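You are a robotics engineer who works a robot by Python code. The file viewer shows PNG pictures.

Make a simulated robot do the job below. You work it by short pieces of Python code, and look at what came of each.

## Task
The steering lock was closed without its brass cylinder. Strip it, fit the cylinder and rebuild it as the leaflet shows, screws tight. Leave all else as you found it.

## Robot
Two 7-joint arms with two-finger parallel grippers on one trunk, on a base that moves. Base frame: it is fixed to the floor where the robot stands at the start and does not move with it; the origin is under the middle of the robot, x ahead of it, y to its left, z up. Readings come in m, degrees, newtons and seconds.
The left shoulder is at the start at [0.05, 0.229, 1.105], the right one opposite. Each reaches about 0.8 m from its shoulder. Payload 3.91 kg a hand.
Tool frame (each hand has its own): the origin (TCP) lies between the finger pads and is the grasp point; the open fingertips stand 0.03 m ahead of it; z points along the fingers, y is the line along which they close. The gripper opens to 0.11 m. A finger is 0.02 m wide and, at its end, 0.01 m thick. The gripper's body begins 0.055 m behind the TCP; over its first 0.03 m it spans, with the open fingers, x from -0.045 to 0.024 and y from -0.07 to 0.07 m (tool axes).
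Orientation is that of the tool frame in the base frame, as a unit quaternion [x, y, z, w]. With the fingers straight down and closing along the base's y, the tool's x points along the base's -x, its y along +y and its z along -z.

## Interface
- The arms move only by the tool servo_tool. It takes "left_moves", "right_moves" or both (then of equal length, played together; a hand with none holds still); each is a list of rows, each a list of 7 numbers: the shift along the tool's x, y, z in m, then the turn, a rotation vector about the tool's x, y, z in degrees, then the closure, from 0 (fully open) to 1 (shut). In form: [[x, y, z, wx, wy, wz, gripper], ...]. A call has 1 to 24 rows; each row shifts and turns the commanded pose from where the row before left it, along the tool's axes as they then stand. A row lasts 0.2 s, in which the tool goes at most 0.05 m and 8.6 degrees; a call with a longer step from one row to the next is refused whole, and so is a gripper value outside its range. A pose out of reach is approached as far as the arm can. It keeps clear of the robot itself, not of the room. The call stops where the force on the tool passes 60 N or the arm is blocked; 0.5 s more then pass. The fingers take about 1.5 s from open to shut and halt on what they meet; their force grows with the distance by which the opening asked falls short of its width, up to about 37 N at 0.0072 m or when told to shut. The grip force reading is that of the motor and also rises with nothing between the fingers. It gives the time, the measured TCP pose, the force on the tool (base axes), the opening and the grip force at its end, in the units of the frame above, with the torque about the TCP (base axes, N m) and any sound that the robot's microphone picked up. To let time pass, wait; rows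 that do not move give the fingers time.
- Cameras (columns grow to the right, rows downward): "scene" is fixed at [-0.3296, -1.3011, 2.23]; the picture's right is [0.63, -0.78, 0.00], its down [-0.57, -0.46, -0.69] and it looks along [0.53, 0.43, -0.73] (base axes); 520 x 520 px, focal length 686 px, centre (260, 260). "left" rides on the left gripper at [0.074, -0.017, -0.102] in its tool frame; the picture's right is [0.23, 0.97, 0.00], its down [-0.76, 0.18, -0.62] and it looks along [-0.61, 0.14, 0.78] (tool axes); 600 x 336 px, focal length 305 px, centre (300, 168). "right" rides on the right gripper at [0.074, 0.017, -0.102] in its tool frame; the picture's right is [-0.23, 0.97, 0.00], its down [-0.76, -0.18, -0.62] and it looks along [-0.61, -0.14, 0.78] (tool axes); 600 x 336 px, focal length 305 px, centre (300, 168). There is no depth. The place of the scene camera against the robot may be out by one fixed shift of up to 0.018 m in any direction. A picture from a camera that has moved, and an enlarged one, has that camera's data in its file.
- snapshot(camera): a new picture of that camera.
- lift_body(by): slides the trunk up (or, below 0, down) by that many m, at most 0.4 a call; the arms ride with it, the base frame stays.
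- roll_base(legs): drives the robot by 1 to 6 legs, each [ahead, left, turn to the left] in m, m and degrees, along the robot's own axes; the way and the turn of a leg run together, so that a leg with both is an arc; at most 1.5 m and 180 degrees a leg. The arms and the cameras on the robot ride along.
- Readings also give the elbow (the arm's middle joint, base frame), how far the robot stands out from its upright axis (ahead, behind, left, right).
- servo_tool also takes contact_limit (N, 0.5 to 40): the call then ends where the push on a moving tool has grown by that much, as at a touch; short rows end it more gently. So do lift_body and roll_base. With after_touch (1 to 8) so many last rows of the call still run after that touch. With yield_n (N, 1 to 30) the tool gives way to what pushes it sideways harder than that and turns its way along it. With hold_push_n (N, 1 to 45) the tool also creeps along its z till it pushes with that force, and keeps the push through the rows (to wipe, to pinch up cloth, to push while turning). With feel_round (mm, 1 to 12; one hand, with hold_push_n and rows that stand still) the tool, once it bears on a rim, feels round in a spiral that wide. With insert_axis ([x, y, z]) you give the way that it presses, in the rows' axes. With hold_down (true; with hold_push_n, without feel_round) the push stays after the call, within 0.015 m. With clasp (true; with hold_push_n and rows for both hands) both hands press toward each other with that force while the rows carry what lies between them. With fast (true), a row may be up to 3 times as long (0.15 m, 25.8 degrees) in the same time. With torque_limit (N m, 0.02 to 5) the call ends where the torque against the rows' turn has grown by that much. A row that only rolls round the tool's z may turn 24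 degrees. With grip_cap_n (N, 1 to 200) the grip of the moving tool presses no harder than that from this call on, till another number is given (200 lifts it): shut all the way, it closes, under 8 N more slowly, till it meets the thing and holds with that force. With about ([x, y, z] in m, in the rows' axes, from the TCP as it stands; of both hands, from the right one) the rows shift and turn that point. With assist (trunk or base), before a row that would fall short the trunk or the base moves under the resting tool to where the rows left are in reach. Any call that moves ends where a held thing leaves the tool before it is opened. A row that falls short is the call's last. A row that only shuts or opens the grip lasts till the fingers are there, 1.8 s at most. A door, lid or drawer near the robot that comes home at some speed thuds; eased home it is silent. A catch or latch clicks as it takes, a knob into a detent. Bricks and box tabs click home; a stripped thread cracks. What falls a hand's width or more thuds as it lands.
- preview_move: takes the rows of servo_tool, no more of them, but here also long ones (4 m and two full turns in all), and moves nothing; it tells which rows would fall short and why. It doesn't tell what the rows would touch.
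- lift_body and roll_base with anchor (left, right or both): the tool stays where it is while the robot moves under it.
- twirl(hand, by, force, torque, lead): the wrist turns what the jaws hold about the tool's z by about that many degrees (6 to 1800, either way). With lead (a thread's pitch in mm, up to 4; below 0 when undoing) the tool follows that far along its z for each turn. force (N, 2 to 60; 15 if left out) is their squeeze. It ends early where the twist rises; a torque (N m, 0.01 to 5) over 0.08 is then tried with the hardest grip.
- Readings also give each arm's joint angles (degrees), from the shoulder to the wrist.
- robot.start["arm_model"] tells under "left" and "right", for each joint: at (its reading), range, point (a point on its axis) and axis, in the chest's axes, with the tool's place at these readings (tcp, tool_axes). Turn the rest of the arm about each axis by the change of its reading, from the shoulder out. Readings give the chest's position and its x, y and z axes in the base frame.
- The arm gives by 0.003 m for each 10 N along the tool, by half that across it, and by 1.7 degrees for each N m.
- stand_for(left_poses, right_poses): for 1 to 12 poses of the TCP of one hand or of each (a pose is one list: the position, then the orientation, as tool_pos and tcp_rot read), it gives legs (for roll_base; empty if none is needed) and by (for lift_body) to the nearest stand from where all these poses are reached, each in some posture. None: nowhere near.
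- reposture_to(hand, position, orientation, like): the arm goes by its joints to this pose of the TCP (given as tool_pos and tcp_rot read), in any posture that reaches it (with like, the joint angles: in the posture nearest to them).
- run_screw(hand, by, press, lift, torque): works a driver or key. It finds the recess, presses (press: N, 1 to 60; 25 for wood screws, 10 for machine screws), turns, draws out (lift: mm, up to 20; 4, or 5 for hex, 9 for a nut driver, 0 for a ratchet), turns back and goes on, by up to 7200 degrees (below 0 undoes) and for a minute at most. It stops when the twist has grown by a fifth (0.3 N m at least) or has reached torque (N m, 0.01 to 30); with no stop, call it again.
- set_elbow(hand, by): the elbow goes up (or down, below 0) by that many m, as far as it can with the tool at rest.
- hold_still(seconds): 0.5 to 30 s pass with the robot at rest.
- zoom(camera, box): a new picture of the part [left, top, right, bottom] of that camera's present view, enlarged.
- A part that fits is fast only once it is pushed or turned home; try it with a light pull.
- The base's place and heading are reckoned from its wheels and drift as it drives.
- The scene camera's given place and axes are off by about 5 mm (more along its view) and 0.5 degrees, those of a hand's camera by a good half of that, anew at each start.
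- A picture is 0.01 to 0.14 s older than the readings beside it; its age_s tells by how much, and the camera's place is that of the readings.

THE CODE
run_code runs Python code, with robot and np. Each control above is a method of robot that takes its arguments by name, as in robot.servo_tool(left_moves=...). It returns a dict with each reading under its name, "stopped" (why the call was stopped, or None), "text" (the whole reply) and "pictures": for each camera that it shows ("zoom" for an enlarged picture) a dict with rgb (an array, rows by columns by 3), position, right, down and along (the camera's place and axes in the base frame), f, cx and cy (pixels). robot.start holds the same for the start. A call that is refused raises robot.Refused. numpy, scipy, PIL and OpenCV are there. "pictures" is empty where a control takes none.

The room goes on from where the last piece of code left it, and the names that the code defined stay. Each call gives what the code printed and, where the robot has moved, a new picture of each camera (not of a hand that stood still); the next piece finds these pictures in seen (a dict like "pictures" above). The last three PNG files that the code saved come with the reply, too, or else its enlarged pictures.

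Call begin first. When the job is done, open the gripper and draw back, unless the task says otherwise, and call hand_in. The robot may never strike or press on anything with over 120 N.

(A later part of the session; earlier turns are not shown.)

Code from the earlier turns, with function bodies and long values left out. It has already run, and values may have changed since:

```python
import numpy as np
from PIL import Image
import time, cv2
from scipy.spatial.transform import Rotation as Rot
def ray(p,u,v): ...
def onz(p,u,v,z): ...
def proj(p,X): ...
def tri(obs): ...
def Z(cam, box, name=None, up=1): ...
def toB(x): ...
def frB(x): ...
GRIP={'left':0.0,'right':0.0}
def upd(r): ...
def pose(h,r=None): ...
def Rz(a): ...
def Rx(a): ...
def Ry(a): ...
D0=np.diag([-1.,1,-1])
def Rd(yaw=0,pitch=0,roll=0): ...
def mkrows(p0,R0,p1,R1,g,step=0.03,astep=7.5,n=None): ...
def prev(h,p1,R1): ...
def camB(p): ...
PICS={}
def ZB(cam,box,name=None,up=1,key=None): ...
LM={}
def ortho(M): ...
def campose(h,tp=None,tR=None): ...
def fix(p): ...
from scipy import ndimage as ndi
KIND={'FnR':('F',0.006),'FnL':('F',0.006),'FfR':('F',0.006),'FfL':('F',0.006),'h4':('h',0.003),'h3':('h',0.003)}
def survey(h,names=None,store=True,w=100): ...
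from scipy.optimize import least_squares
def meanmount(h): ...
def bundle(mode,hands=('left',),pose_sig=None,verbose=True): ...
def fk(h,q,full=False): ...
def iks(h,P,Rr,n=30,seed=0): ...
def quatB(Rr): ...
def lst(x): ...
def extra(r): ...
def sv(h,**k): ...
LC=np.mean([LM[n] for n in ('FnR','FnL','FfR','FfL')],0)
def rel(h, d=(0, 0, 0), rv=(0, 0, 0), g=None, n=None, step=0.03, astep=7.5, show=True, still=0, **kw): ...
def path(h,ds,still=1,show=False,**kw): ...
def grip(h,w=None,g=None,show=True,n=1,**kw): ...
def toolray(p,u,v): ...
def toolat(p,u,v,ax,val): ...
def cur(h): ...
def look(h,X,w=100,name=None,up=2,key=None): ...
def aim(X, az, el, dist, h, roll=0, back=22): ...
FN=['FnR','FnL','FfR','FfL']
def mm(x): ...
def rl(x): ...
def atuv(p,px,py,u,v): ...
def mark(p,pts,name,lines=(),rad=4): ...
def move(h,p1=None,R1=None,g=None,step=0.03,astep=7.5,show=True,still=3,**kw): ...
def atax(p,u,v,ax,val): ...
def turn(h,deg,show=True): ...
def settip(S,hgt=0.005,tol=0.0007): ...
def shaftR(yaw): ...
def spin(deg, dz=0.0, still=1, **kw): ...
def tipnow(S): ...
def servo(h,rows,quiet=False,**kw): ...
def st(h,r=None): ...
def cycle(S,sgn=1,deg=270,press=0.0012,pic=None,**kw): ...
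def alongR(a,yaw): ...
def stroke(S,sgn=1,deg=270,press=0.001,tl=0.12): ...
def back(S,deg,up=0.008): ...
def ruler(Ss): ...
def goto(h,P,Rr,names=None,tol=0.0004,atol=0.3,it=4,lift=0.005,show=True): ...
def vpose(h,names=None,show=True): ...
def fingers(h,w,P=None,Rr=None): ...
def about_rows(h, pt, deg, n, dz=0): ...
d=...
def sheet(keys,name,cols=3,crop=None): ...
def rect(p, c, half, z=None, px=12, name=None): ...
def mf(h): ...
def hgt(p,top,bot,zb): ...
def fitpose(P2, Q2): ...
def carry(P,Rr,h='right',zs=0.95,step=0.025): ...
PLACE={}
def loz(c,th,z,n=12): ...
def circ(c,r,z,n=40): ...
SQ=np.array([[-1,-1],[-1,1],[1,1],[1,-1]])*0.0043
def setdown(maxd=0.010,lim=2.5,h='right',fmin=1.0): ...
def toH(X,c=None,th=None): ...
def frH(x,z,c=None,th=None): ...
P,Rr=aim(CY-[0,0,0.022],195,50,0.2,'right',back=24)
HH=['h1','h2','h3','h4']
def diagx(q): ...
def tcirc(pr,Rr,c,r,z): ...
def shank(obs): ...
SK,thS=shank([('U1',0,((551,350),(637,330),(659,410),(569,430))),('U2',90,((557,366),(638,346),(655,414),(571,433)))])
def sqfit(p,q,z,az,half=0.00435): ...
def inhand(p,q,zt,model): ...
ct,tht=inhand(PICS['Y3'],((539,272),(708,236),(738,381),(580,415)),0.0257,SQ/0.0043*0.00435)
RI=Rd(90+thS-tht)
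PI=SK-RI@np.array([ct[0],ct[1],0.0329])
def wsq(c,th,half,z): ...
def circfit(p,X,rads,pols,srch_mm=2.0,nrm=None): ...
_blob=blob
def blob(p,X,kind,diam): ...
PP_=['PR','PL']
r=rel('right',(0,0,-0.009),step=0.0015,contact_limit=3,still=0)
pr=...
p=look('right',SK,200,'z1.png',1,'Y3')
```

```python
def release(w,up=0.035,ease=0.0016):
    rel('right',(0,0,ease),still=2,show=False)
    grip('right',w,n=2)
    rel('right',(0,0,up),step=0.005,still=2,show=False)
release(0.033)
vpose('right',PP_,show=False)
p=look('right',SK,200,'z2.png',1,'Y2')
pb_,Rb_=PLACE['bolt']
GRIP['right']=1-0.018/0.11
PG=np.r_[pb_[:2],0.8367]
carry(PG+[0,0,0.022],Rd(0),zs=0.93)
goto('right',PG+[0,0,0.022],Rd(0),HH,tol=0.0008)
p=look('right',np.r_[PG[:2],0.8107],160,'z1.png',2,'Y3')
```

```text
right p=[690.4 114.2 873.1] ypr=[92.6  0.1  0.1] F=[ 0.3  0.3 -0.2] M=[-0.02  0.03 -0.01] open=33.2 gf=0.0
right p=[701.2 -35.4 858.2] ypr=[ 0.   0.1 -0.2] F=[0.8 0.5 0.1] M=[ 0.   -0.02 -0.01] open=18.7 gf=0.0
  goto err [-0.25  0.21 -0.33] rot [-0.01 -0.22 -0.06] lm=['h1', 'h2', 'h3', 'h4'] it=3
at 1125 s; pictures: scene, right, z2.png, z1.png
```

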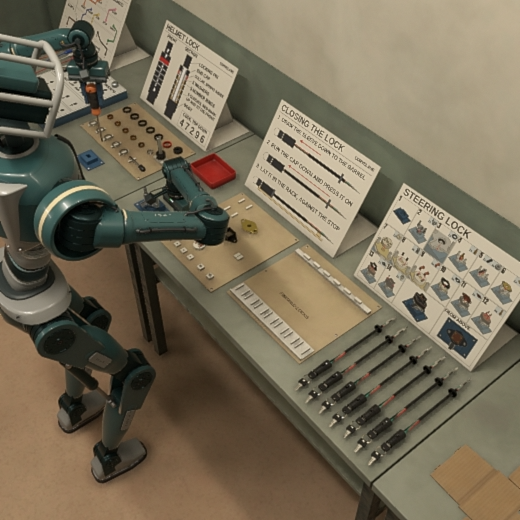

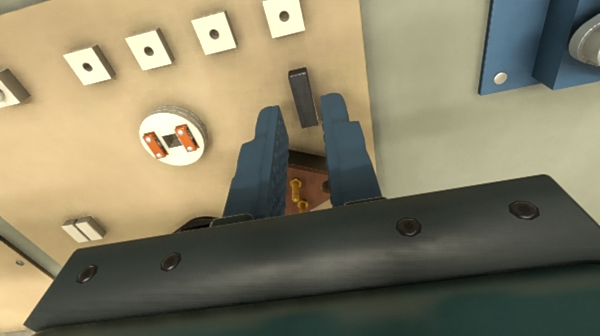

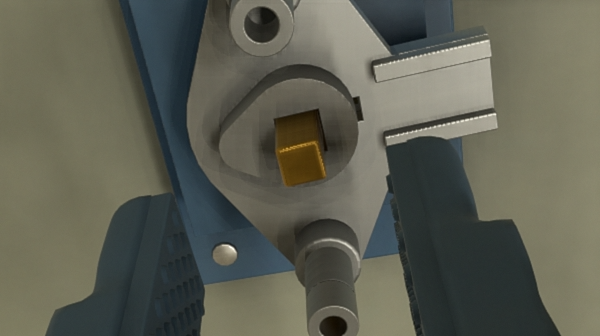

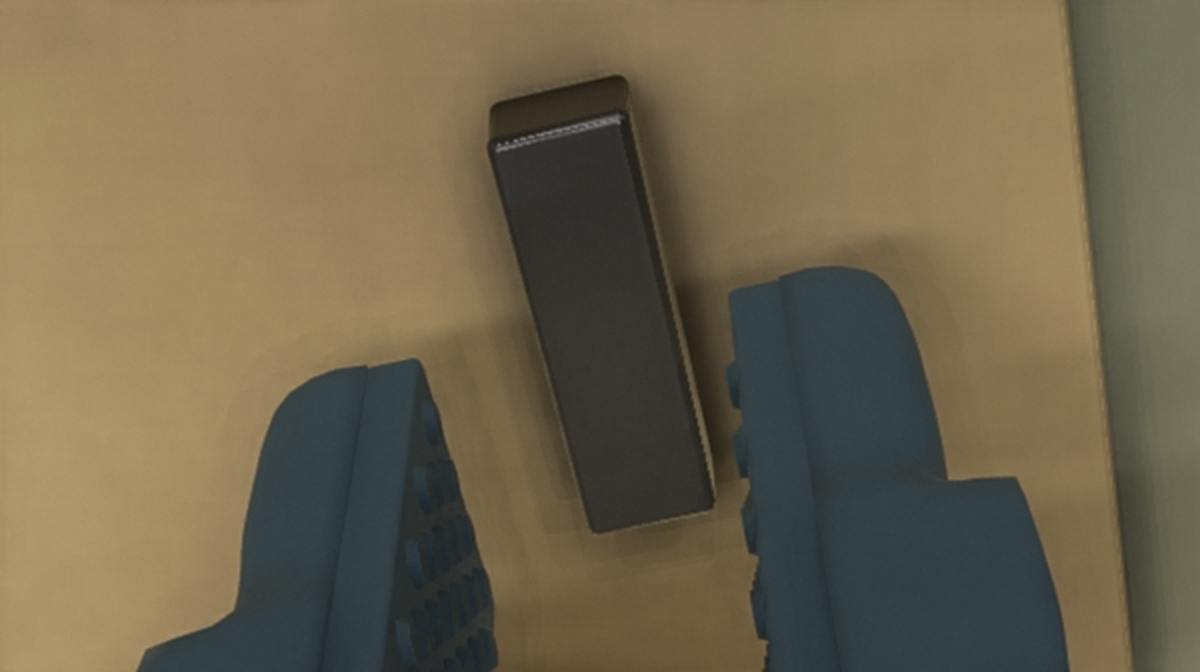

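```python
BM=np.array([[-15.8,-4.5],[-15.8,4.5],[15.8,4.5],[15.8,-4.5]])/1e3
Q=[onz(PICS['Y3'],*uv,0.8105) for uv in ((488,147),(627,113),(713,509),(591,534))]
c,th,res=fitpose(BM,Q);print(mm(c),th,res,mm(np.linalg.norm(Q[0]-Q[3])),mm(np.linalg.norm(Q[0]-Q[1])))
PG=np.r_[c,0.8372]
goto('right',PG+[0,0,0.014],Rd(th),HH,tol=0.0005)
r=rel('right',(0,0,PG[2]-cur('right')[0][2]),step=0.004,contact_limit=4,still=2)
grip('right',0,grip_cap_n=12,n=2)
pg,Rg=vpose('right',HH);bo=Rg.T@(np.r_[c,0.8035]-pg);bo[1]=0;print(mm(bo))
RI=Rd(2.65)
cH=(LM['PR'][:2]+LM['PL'][:2])/2;thH=2.7
PI=frH([-0.0282,0],0.839)-RI@bo
carry(PI+[0,0,0.025],RI,zs=0.93)
r=move('right',PI+[0,0,0.010],RI,step=0.005,show=False)
goto('right',PI+[0,0,0.010],RI,FN+PP_,tol=0.0004,atol=0.4,it=5)
p=look('right',frH([-0.022,0],0.848),180,'z1.png',2,'Y4')
pr,Rr=cur('right')
bm=np.vstack([BM,BM[:1]])
mark(p,[],'z1.png',[pr+np.c_[bm*[-1,1]+bo[:2],np.full(5,bo[2]-0.007)]@Rr.T,[frH(x+[-0.0282,0],0.839) for x in bm]])
```

```text
[701.67 -35.64] -0.1188701621062345 0.4144979269120122 31.59 9.8
  goto err [-0.44  0.11  0.08] rot [-0.01  0.08  0.09] lm=['h1', 'h2', 'h3', 'h4'] it=3
right p=[700.4 -34.8 836.4] ypr=[ 0.   0.1 -0. ] F=[ 0.  -0.2  0.7] M=[-0.02  0.01 -0.01] open=18.7 gf=0.0
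right p=[700.6 -34.7 836.6] ypr=[ 0.   0.1 -0. ] F=[0. 0. 0.] M=[0.01 0.02 0.01] open=9.1 gf=20.2
  vis right p=[701.74 -35.13 836.61] ypr=[-0.03  0.1  -0.02] n=['h1', 'h2', 'h3', 'h4'] res=0.01 corr=[ 0.8 -1.  -0.1]
[ 0.01  0.   33.11]
right p=[658.5 113.4 896.4] ypr=[ 2.7  0.1 -0.1] F=[ 0.3  0.5 -0.1] M=[-0.02  0.01 -0.01] open=9.1 gf=20.6
  goto err [0.23 0.22 0.14] rot [-0.08 -0.04 -0.04] lm=['FnR', 'FnL', 'PL'] it=0
at 1138 s; pictures: scene, right, z1.png
```

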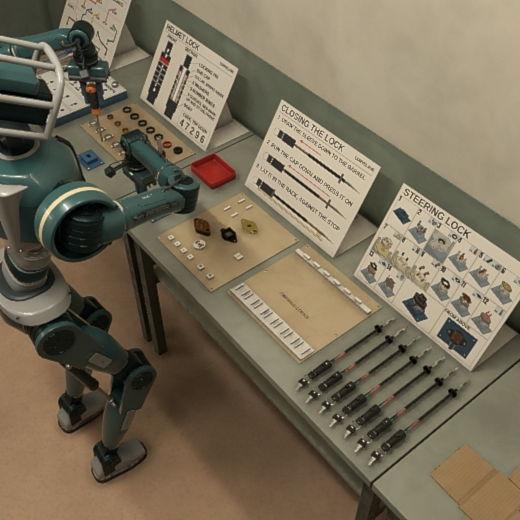

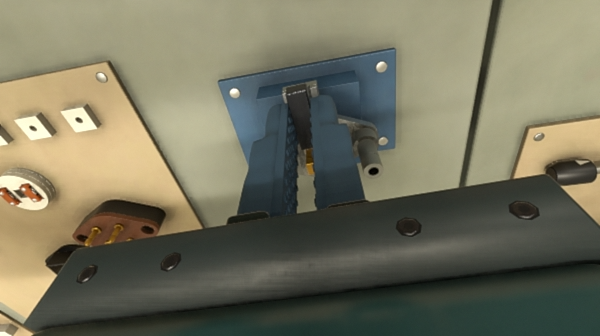

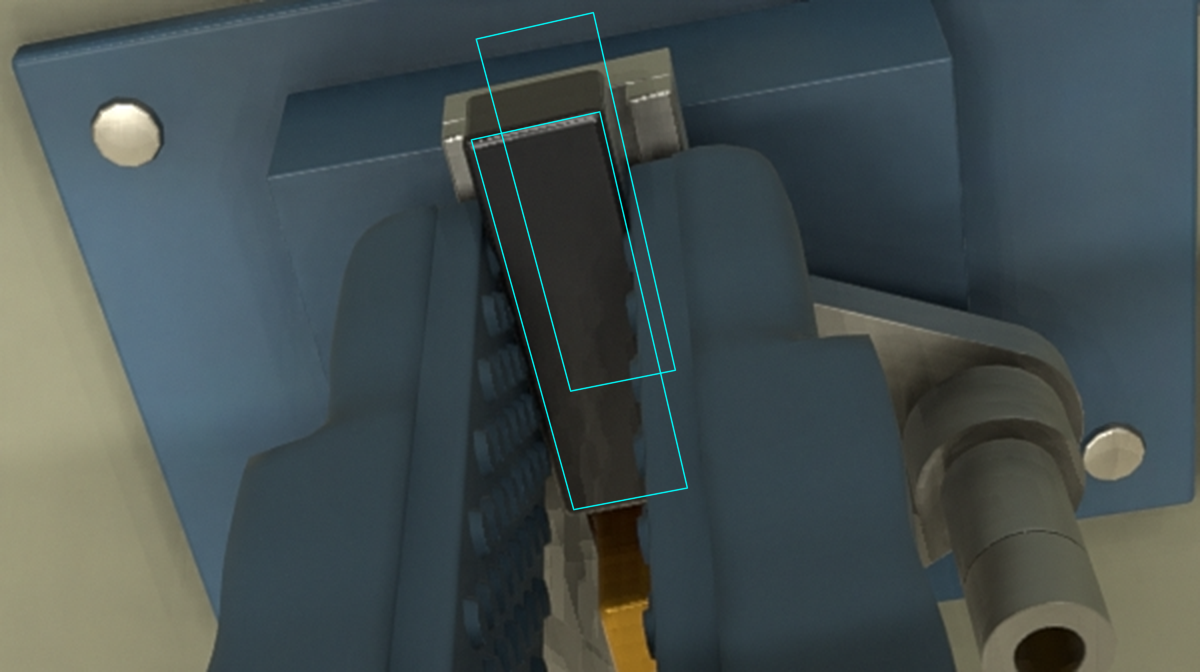

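```python
r=rel('right',(0,-0.0001,-0.009),step=0.0015,contact_limit=3,still=2)
pr,Rr=vpose('right',FN+PP_);print(mm(pr-PI))
r=rel('right',(0.0012-(pr-PI)[0],0,0),step=0.001,still=3);print(mf('right'))
setdown(0.004)
pr,Rr=vpose('right',FN+PP_);print(mm(pr-PI))
release(0.016)
GRIP['right']=0
r=move('right',[LC[0]+0.015,LC[1],0.925],Rd(2,15),show=False);grip('right',g=0,show=False)
vpose('right',FN)
p=look('right',frH([-0.012,0],0.848),200,'z1.png',2,'W3')
```

```text
right p=[658.9 113.  872.9] ypr=[ 2.7  0.1 -0.1] F=[ 0.1 -0.1 -0.1] M=[-0.    0.02  0.01] open=9.1 gf=20.3
  vis right p=[660.21 113.51 872.88] ypr=[ 2.59 -0.03 -0.1 ] n=['FnR', 'FnL', 'PL'] res=0.08 corr=[ 0.4  0.2 -0.4]
[0.46 0.25 0.77]
right p=[661.5 113.6 872.8] ypr=[ 2.7  0.1 -0. ] F=[ 0.4  0.4 -0.2] M=[-0.03  0.    0.01] open=9.1 gf=20.7
[ 0.2  0.  -0.3]
touch right p=[661.7 114.2 872.3] ypr=[2.7 0.  0. ] F=[ 0.7 -0.1  2. ] M=[-0.01 -0.    0.01] open=9.1 gf=20.8 [ 0.  -0.6  2.6]
  vis right p=[660.39 113.81 871.8 ] ypr=[ 2.58 -0.11 -0.06] n=['FnR', 'FnL', 'PL'] res=0.06 corr=[-0.2 -0.2 -0.3]
[ 0.63  0.55 -0.31]
right p=[660.5 113.9 872.7] ypr=[ 2.7  0.1 -0.1] F=[0.5 0.1 0.4] M=[-0.01  0.03 -0.03] open=15.9 gf=0.1
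  vis right p=[702.51 114.38 924.69] ypr=[ 2.12 15.21 -0.07] n=['FnL', 'FfR', 'FfL'] res=0.03 corr=[ 0.1 -0.3  0.5]
at 1148 s; pictures: scene, right, z1.png
```

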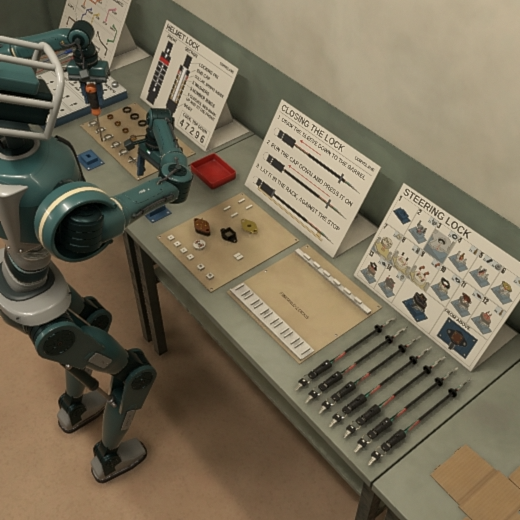

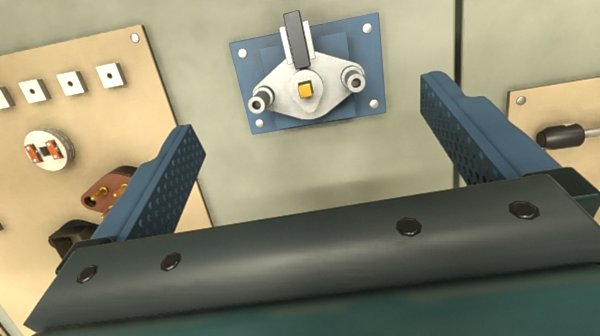

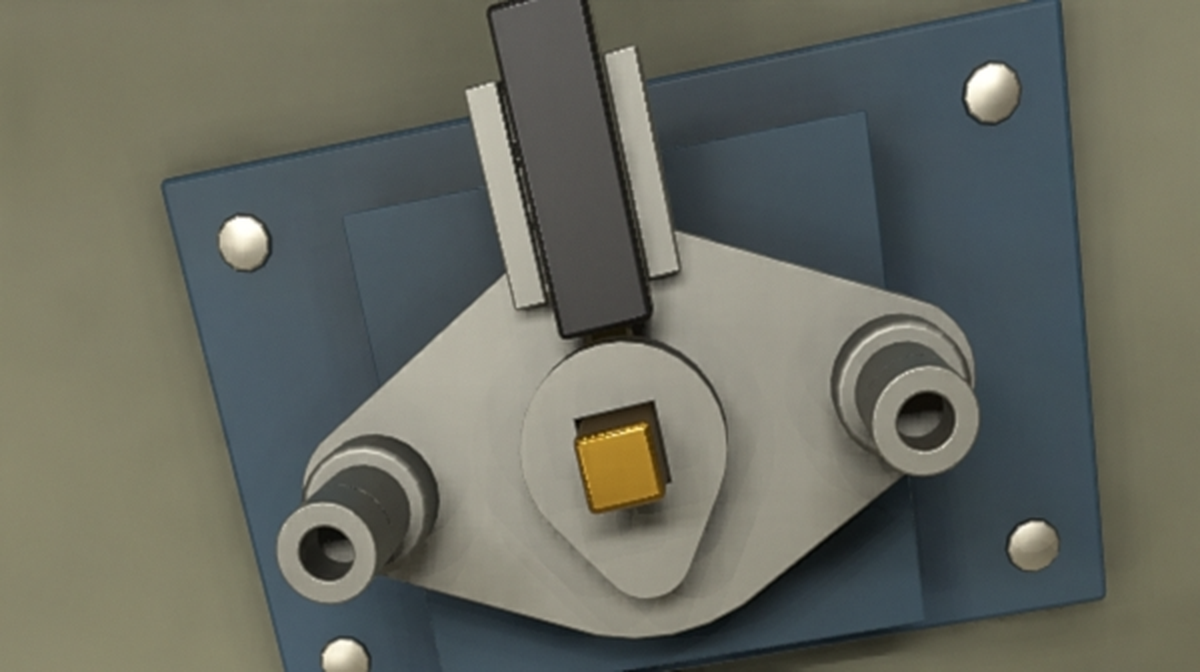

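```python
import inspect
print(PLACE)
print(LM)
print(list(PICS.keys()))
Z('scene',[150,150,400,400],'sc.png',3)
```

```text
{'shroud': (array([ 0.8019, -0.1334,  0.8393]), array([[-1.    , -0.0064, -0.0004],
       [-0.0064,  1.    ,  0.004 ],
       [ 0.0004,  0.004 , -1.    ]])), 'spacer': (array([ 0.7535, -0.0615,  0.8425]), array([[-1.    , -0.0042, -0.0002],
       [-0.0042,  1.    ,  0.002 ],
       [ 0.0002,  0.002 , -1.    ]])), 'rotor': (array([ 0.7062, -0.1143,  0.8376]), array([[-0.0007, -1.    ,  0.0013],
       [-1.    ,  0.0007,  0.0016],
       [-0.0016, -0.0013, -1.    ]])), 'yellow': (array([ 0.8687, -0.1452,  0.8387]), array([[-1.    ,  0.0018,  0.0022],
       [ 0.0018,  1.    , -0.0018],
       [-0.0022, -0.0018, -1.    ]])), 'bolt': (array([ 0.7014, -0.036 ,  0.8381]), array([[-1.    , -0.0002,  0.0058],
       [-0.0002,  1.    ,  0.0026],
       [-0.0058,  0.0026, -1.    ]])), 'cam': (array([ 0.6979, -0.0711,  0.8384]), array([[ 0.0077, -1.    ,  0.0012],
       [-1.    , -0.0077,  0.0016],
       [-0.0016, -0.0013, -1.    ]]))}
{'FnR': array([0.6608, 0.0691, 0.8041]), 'cfL': array([0.7046, 0.1326, 0.8829]), 'cfR': array([0.7048, 0.0995, 0.8828]), 'cnL': array([0.6738, 0.1324, 0.8829]), 'cnR': array([0.6739, 0.0994, 0.8832]), 'pfL': array([0.6983, 0.126 , 0.8819]), 'pfR': array([0.6984, 0.1059, 0.8818]), 'pnL': array([0.6804, 0.1258, 0.8814]), 'pnR': array([0.6804, 0.1059, 0.8816]), 'sL': array([0.6893, 0.145 , 0.8722]), 'sR': array([0.6892, 0.0868, 0.8728]), 'FnL': array([0.6607, 0.1613, 0.8042]), 'FfR': array([0.715 , 0.0692, 0.8042]), 'FfL': array([0.7149, 0.1614, 0.804 ]), 'MnL': array([ 0.6384, -0.0065,  0.8051]), 'h4': array([ 0.658 , -0.035 ,  0.8106]), 'h3': array([ 0.6581, -0.069 ,  0.8106]), 's1': array([ 0.6584, -0.2351,  0.8135]), 's2':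 array([ 0.6583, -0.1901,  0.8136]), 'h1': array([ 0.6582, -0.1371,  0.8106]), 'h2': array([ 0.6582, -0.103 ,  0.8106]), 'PR': array([0.6893, 0.0856, 0.8686]), 'PL': array([0.6865, 0.1436, 0.8686])}
['L1', 'L2', 'L3', 'R1', 'G60', 'G20', 'G0', 'S1', 'T1', 'T1R', 'T1L', 'D1', 'D2', 'D3', 'H1', 'H2', 'H3', 'K1', 'K2', 'K3', 'A1', 'A2', 'A2b', 'E1', 'E2', 'E3', 'E4', 'HG', 'B1', 'B2', 'B0', 'C1', 'C1w', 'C2', 'Q0', 'Q1', 'Q2', 'Q3', 'Q4', 'A3', 'A4', 'A5', 'M1', 'M2', 'N1', 'N2', 'N3', 'N4', 'N5', 'N6', 'N7', 'O1', 'O2', 'O3', 'O4', 'O5', 'Y1', 'Y2', 'Y3', 'Y4', 'Y5', 'W1', 'W2', 'V1', 'V1w', 'V2', 'CY0', 'CY1', 'CY2', 'CYb0', 'CYb1', 'CYb2', 'U1', 'U2', 'W3']
at 1148 s; pictures: sc.png
```

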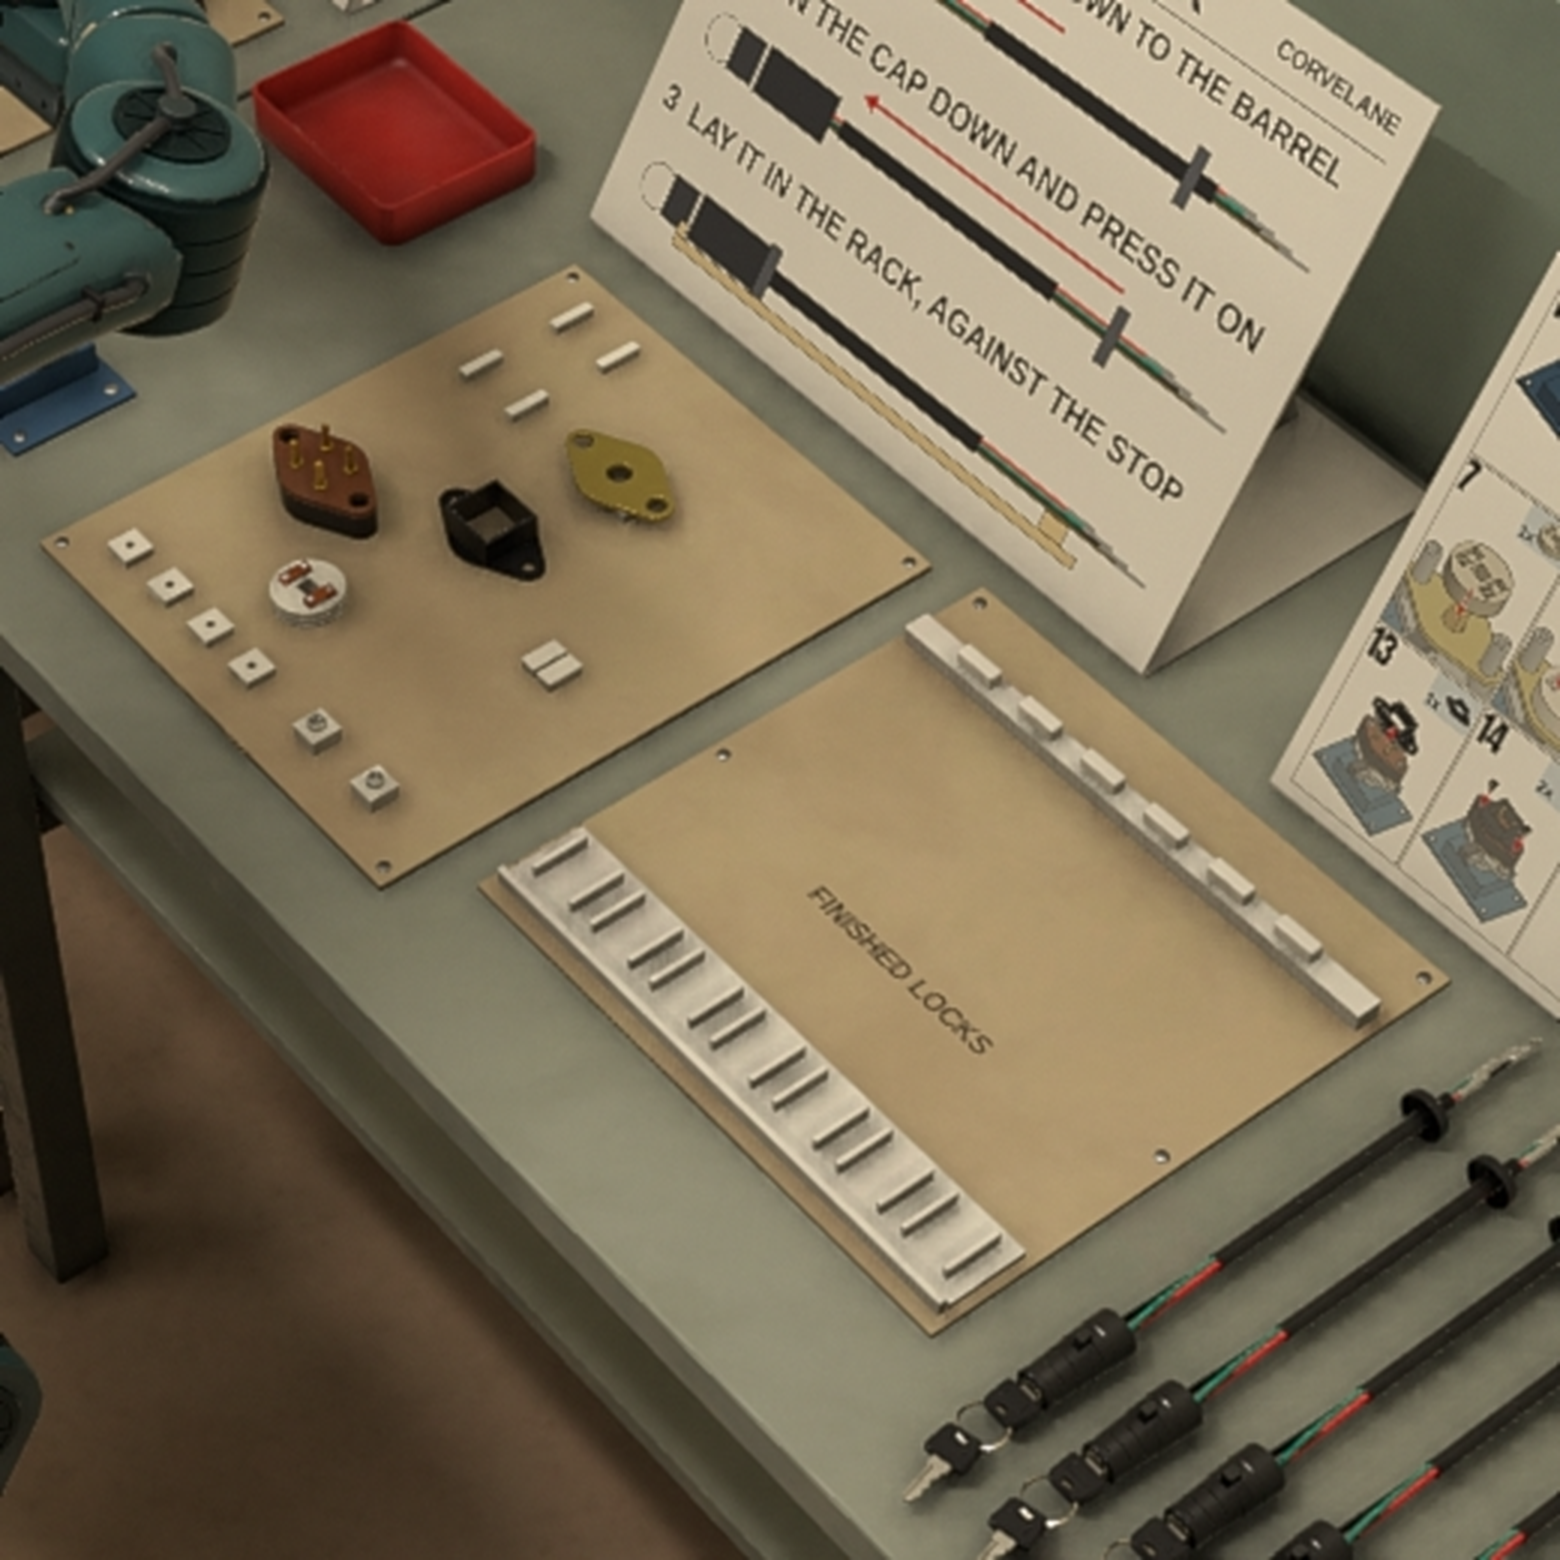

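```python
Image.fromarray(PICS['W3']['rgb']).save('w3.png')
Image.fromarray(PICS['Y2']['rgb']).save('y2.png')
```

```text
at 1148 s; pictures: w3.png, y2.png
```

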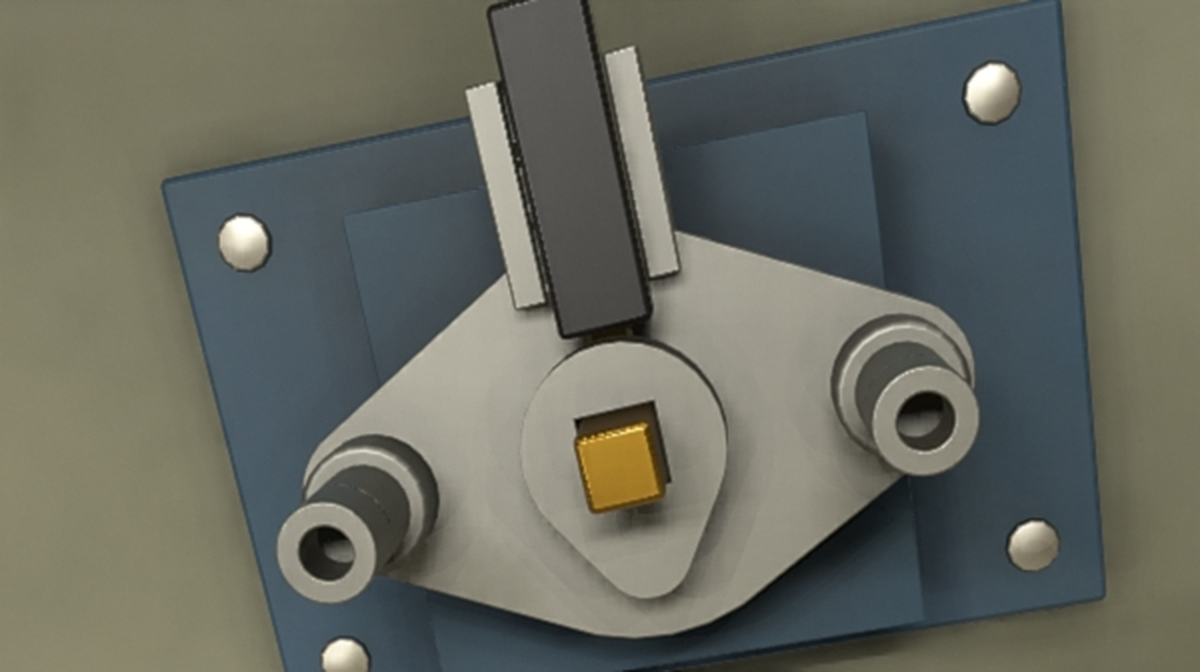

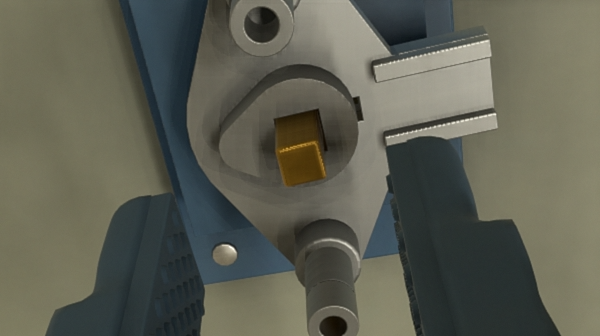

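```python
grip('right',0.083,n=2,grip_cap_n=200)
carry([0.868,-0.1455,0.885],Rd(0),zs=0.955)
p=look('right',np.array([0.868,-0.1455,0.8125]),260,None,2,'YP1')
mark(p,[],'a.png',[loz(np.array([0.868,-0.1455]),0,0.8125)])
print(p['rgb'].shape)
```

```text
right p=[703.5 114.6 924.3] ypr=[ 2.2 15.2 -0.1] F=[ 0.1 -0.4  0.3] M=[-0.01  0.05 -0.02] open=83.0 gf=0.0
right p=[ 866.5 -145.7  884.1] ypr=[ 0.  -0.1 -0.1] F=[-1.2  0.4 -0.6] M=[ 0.01  0.02 -0.02] open=83.0 gf=0.0
(672, 1200, 3)
at 1155 s; pictures: scene, right, a.png
```

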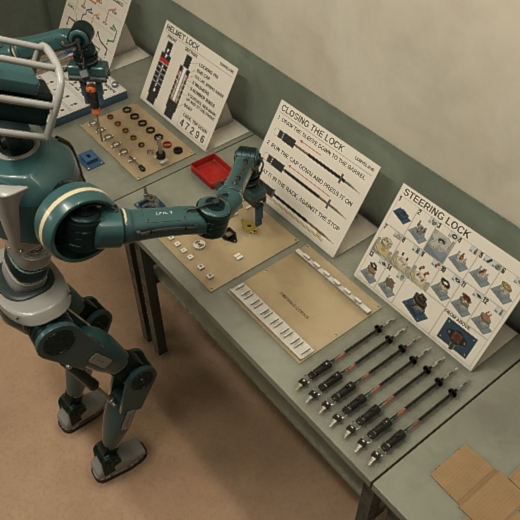

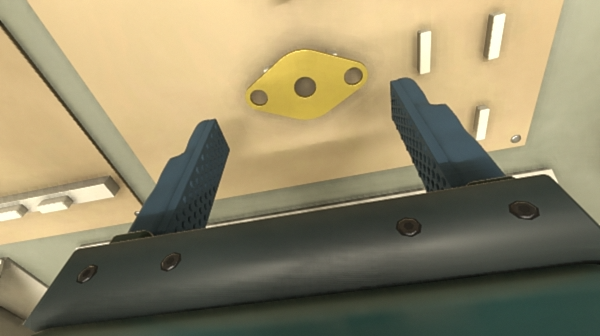

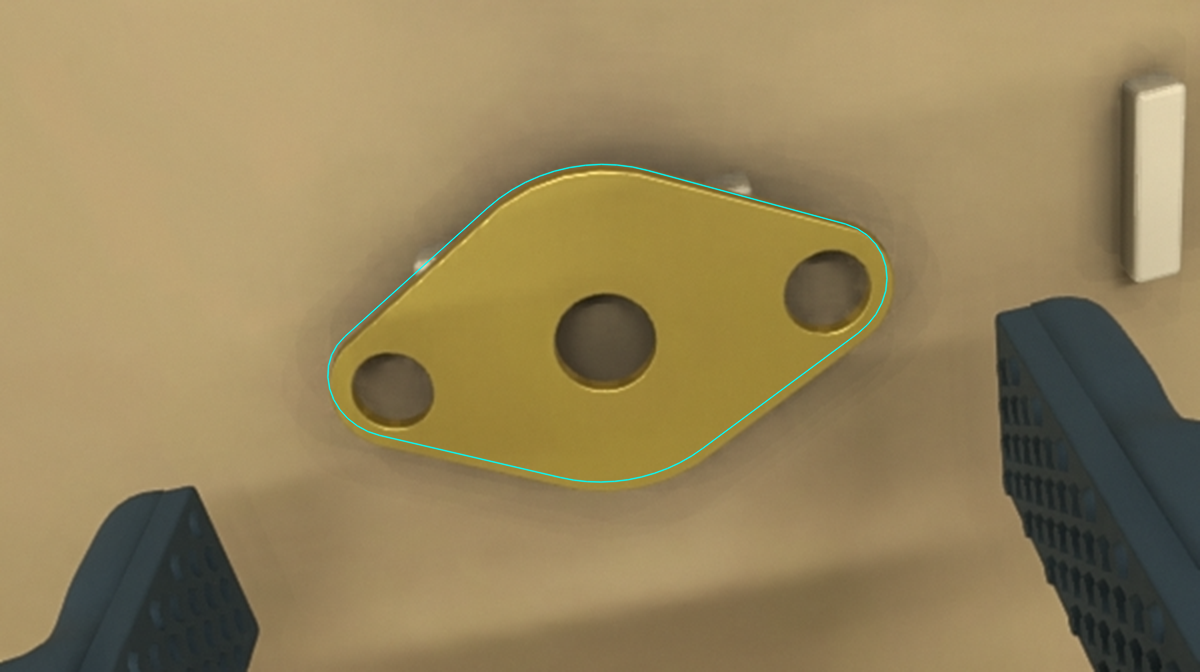

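```python
move('right',[0.869,-0.1453,0.850],Rd(0),step=0.012)
p0,_=pose('right')
rel('right',np.array([0.869,-0.1453,0.8355])-p0,step=0.003,contact_limit=4,still=2)
p=look('right',np.array([0.869,-0.1455,0.8125]),420,None,2,'YP2')
mark(p,[],'a.png',[loz(np.array([0.869,-0.1453]),0,0.8125)]+fingers('right',0.083))
```

```text
right p=[ 869.6 -145.4  850.9] ypr=[ 0.  -0.1 -0.1] F=[0.7 0.1 1. ] M=[ 0.02 -0.03 -0.05] open=83.0 gf=0.2
right p=[ 868.6 -145.3  835.6] ypr=[ 0.  -0.1 -0.1] F=[ 0.5 -0.6 -1. ] M=[ 0.01 -0.05 -0.02] open=83.0 gf=0.1
at 1158 s; pictures: scene, right, a.png
```

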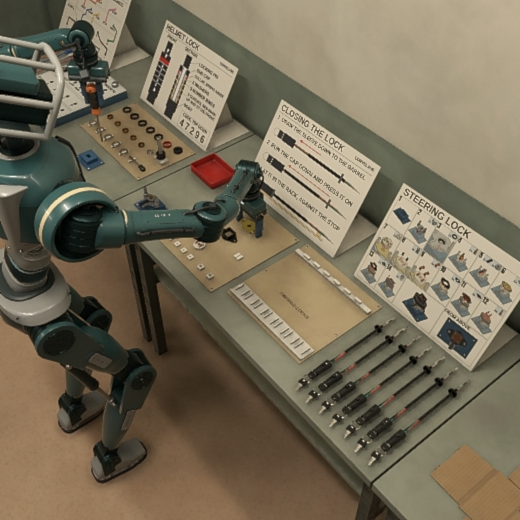

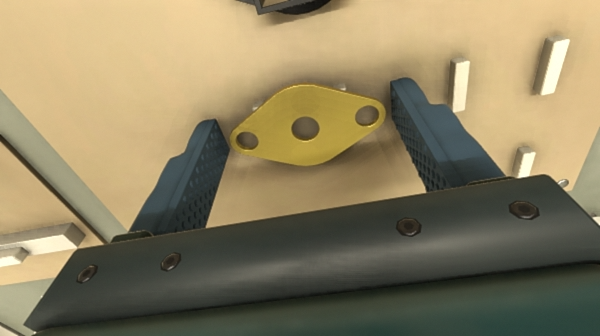

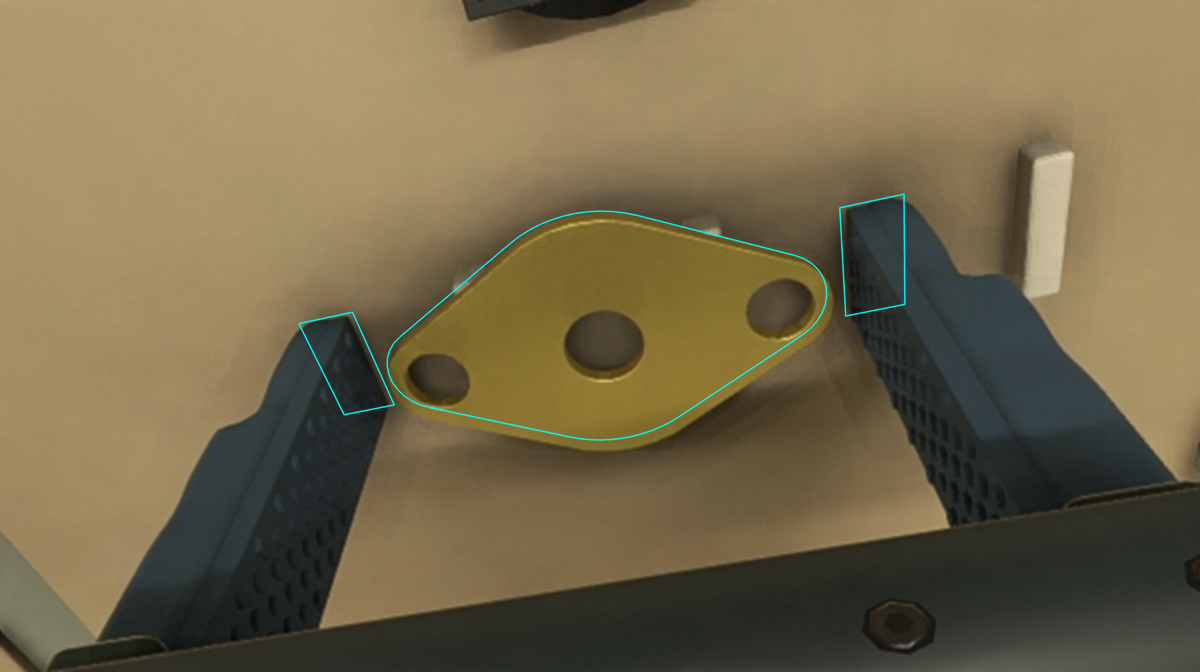

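```python
rel('right',(0.0017,0.0003,0),still=2)
grip('right',g=1,n=3,grip_cap_n=12)
rel('right',(0,0,0.02),step=0.004,still=3)
p=look('right',pose('right')[0]+[0,0,-0.023],200,None,2,'YP3')
Image.fromarray(p['rgb']).save('a.png')
```

```text
right p=[ 871.7 -144.   836.3] ypr=[ 0.  -0.1 -0.1] F=[ 0.5  0.2 -0.9] M=[0.02 0.01 0.03] open=83.0 gf=0.1
right p=[ 870.3 -145.8  835.5] ypr=[-0.1  0.2  0.3] F=[-0.1 -0.5  0.7] M=[0.03 0.04 0.01] open=74.2 gf=9.6
right p=[ 872.  -145.   855.6] ypr=[-0.1  0.2  0.3] F=[ 0.1  0.6 -0.1] M=[0.01 0.01 0.  ] open=74.2 gf=10.1
at 1162 s; pictures: scene, right, a.png
```

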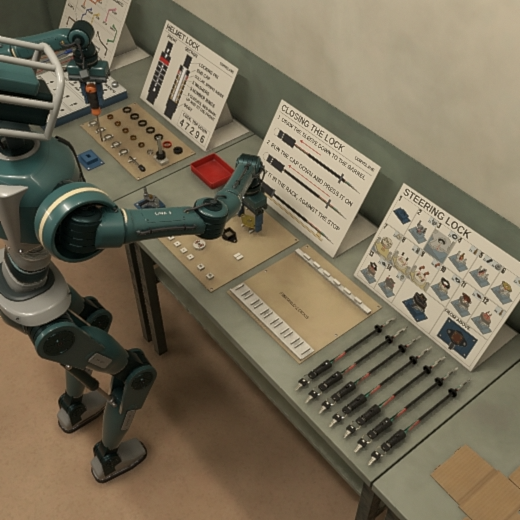

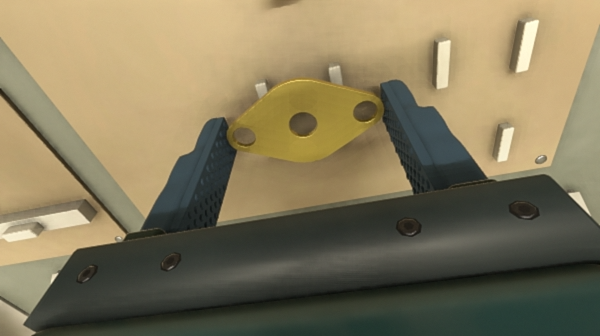

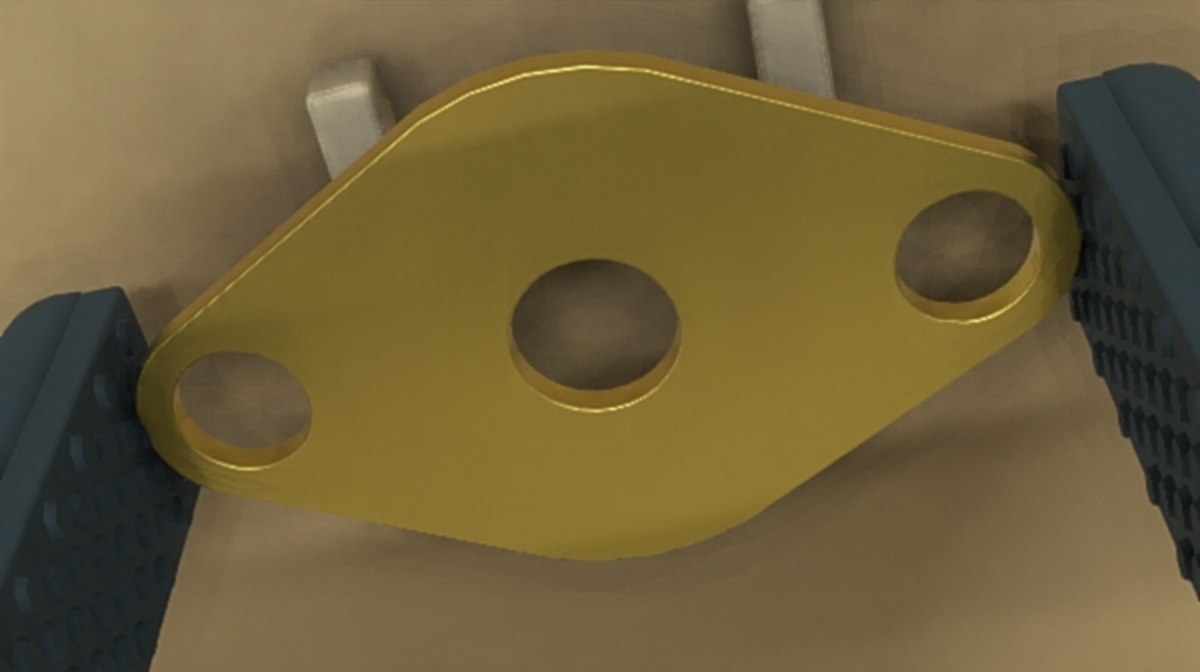

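```python
p=PICS['YP3'];tp,tR=p['tp'],p['tR']
def T2W(p,X): return p['tp']+np.asarray(X)@p['tR'].T
def W2T(p,X): return (np.asarray(X)-p['tp'])@p['tR']
def edgefit(p,curves,x0,free,srch=6,it=3,show=None,sig=1.2):
    # curves: list of Nx3 model polylines in part frame (z up); part pose in world = x0[:3], euler ZYX x0[3:]; free = mask
    g=cv2.GaussianBlur(p['rgb'].astype(np.float32),(0,0),sig)
    x=np.array(x0,float);free=np.array(free,bool)
    def W(x,C): return x[:3]+C@Rot.from_euler('ZYX',x[3:],degrees=True).as_matrix().T
    for k in range(it):
        obs=[]
        for C in curves:
            uv=proj(p,W(x,C));t=np.gradient(uv,axis=0);n=np.c_[t[:,1],-t[:,0]];n/=np.linalg.norm(n,axis=1)[:,None]+1e-9
            s=np.arange(-srch,srch+.01,0.5);q=uv[:,None,:]+n[:,None,:]*s[None,:,None]
            v=np.stack([ndi.map_coordinates(g[...,c],[q[...,1]-.5,q[...,0]-.5],order=1,mode='nearest') for c in range(3)],-1)
            gr=np.linalg.norm(np.gradient(v,axis=1),axis=2)*np.exp(-(s/srch)**2/1.5)[None];j=gr.argmax(1);w=gr.max(1)
            ok=(w>0.8)&(j>0)&(j<len(s)-1)&(uv[:,0]>3)&(uv[:,1]>3)&(uv[:,0]<g.shape[1]-3)&(uv[:,1]<g.shape[0]-3)
            obs.append((C[ok],q[np.arange(len(j)),j][ok],n[ok]))
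        def f(y):
            xx=x.copy();xx[free]+=y*np.array([1e-3]*3+[1]*3)[free]
            return np.concatenate([((proj(p,W(xx,C))-q)*n).sum(1) for C,q,n in obs])
        s_=least_squares(f,np.zeros(free.sum()),loss='soft_l1',f_scale=0.7)
        x[free]+=s_.x*np.array([1e-3]*3+[1]*3)[free];srch=max(3,srch*0.7)
    if show: mark(p,[],show,[W(x,C) for C in curves])
    return x,np.median(np.abs(s_.fun)),len(s_.fun)
def dens(C,d=0.001):
    out=[]
    for a,b in zip(C[:-1],C[1:]):
        n=max(1,int(np.linalg.norm(b-a)/d));out+=[a+(b-a)*k/n for k in range(n)]
    return np.array(out)
YM=[circ((0,0),0.0066,0),circ((0,0.029),0.0054,0),circ((0,-0.029),0.0054,0)]
q=[(243,410.5),(595.5,335.5),(967.5,256.5)]
for zt in (0.022,0.023,0.024):
    Q=np.array([toolat(p,*uv,2,zt) for uv in q]);print(zt,mm(Q),mm(np.linalg.norm(Q[0]-Q[2])))
c0=T2W(p,toolat(p,595.5,335.5,2,0.023))
x,res,n=edgefit(p,YM,np.r_[c0,0,0,0],[1,1,0,1,0,0],show='a.png');print(mm(W2T(p,x[:3])),x[3:].round(2),res,n)
x,res,n=edgefit(p,YM+[dens(loz(np.zeros(2),0,0))],x,[1,1,1,1,1,1],srch=5,show='b.png');print(mm(W2T(p,x[:3])),x[3:].round(2),res,n, Rot.from_matrix(tR@D0).as_euler('ZYX',degrees=True).round(2))
```

```text
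0.022 [[  0.38 -29.58  22.  ]
 [  0.73  -0.19  22.  ]
 [  1.07  29.03  22.  ]] 58.62
0.023 [[ -0.2  -29.94  23.  ]
 [  0.16  -0.31  23.  ]
 [  0.5   29.14  23.  ]] 59.08
0.024 [[ -0.77 -30.29  24.  ]
 [ -0.41  -0.43  24.  ]
 [ -0.07  29.25  24.  ]] 59.55
[ 0.13 -0.25 23.  ] [0.33 0.   0.  ] 1.3756025425658696 103
[ 1.11 -0.12 21.03] [0.35 0.11 0.05] 0.5092325223835542 264 [-0.1   0.15  0.33]
at 1162 s; pictures: a.png, b.png
```

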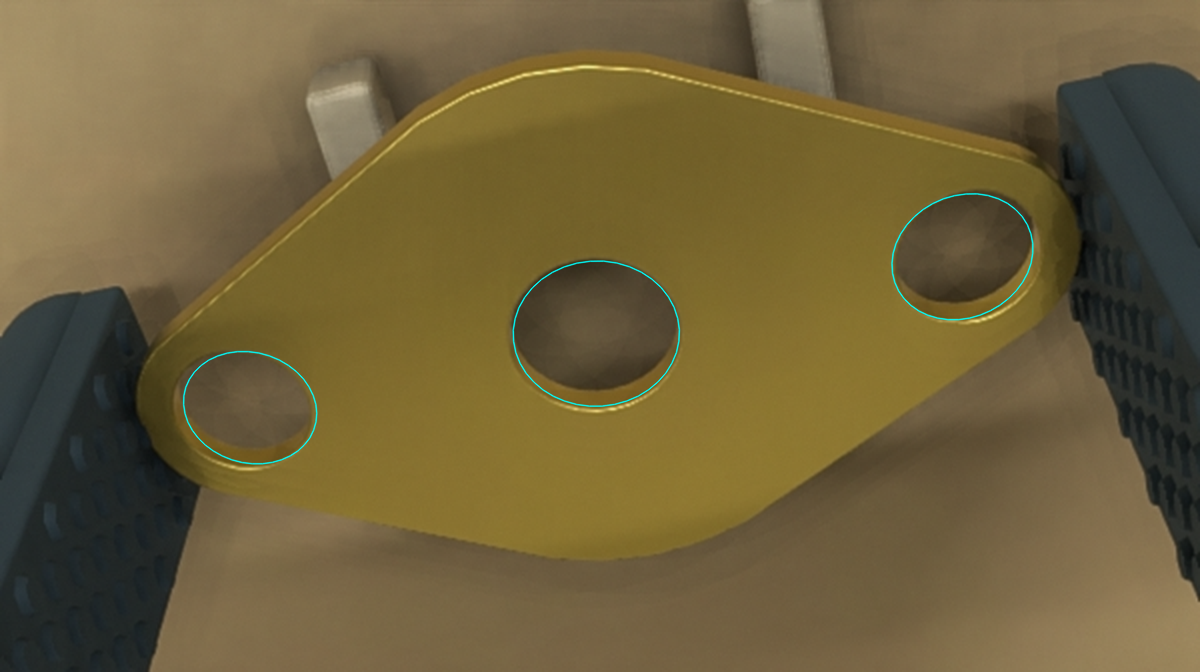

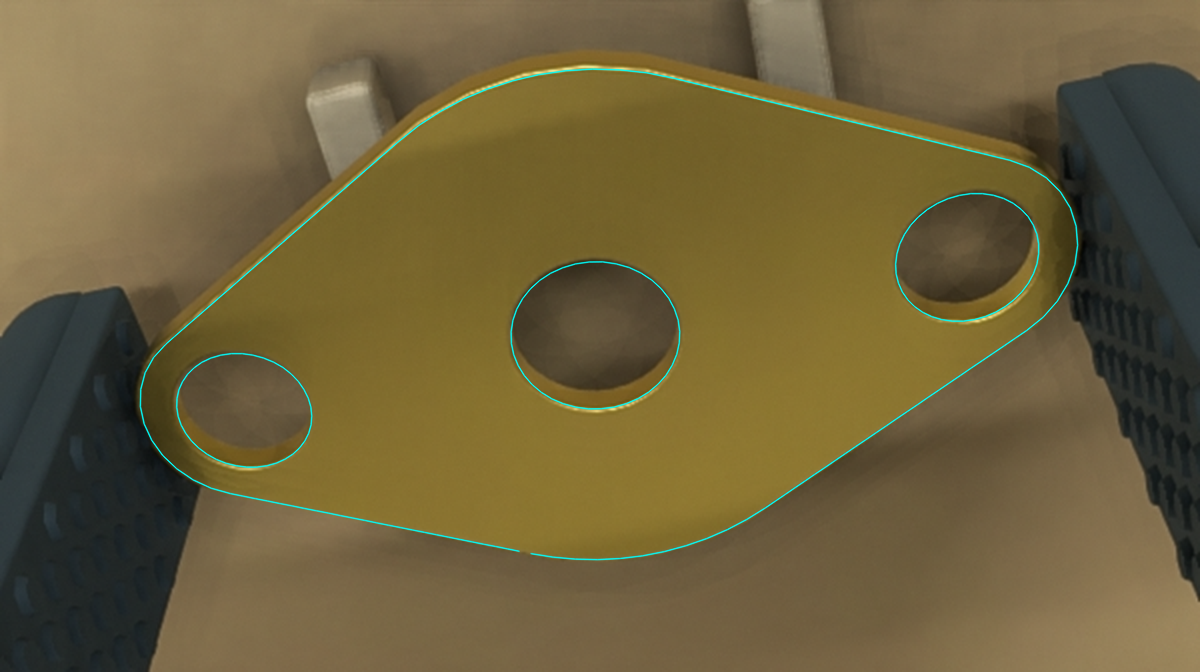

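```python
ctY=W2T(p,x[:3]);thY=0.45
def tcpfor(c,ztop,th,ct,thh):
    Rr=Rd(th-thh);return np.r_[c,ztop]-Rr@ct,Rr
cH=(LM['PR']+LM['PL'])[:2]/2;d=LM['PL']-LM['PR'];thH=np.degrees(np.arctan2(-d[0],d[1]));print(mm(cH-LC),thH)
P,Rr=tcpfor(cH,0.8686+0.003+0.004,thH,ctY,thY)
carry(P+[0,0,0.012],Rr,zs=0.945)
goto('right',P,Rr,FN)
p=look('right',np.r_[cH,0.872],220,None,2,'YP4')
mark(p,[],'a.png',[circ(LM['PR'],0.0049,0.8686),circ(LM['PL'],0.0049,0.8686)])
Image.fromarray(p['rgb']).save('b.png')
```

```text
Traceback (most recent call last):
  File "code122", line 4, in <module>
    cH=(LM['PR']+LM['PL'])[:2]/2;d=LM['PL']-LM['PR'];thH=np.degrees(np.arctan2(-d[0],d[1]));print(mm(cH-LC),thH)
                                                                                                     ~~^~~
ValueError: operands could not be broadcast together with shapes (2,) (3,)
at 1162 s; pictures: none, as the robot has not moved
```

```python
print(mm(cH-LC[:2]),thH)
P,Rr=tcpfor(cH,0.8686+0.003+0.004,thH,ctY,thY)
carry(P+[0,0,0.012],Rr,zs=0.945)
goto('right',P,Rr,FN)
p=look('right',np.r_[cH,0.872],220,None,2,'YP4')
mark(p,[],'a.png',[circ(LM['PR'],0.0049,0.8686),circ(LM['PL'],0.0049,0.8686)])
Image.fromarray(p['rgb']).save('b.png')
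```

```text
[ 0.08 -0.63] 2.716915932989638
right p=[689.9 115.8 907.5] ypr=[ 2.4 -0.1 -0.1] F=[-0.1 -0.3  0.4] M=[0.02 0.01 0.01] open=74.2 gf=9.9
  goto err [-0.24  0.19  0.17] rot [-0.05 -0.11  0.13] lm=['FnR', 'FnL'] it=2
at 1171 s; pictures: scene, right, a.png, b.png
```

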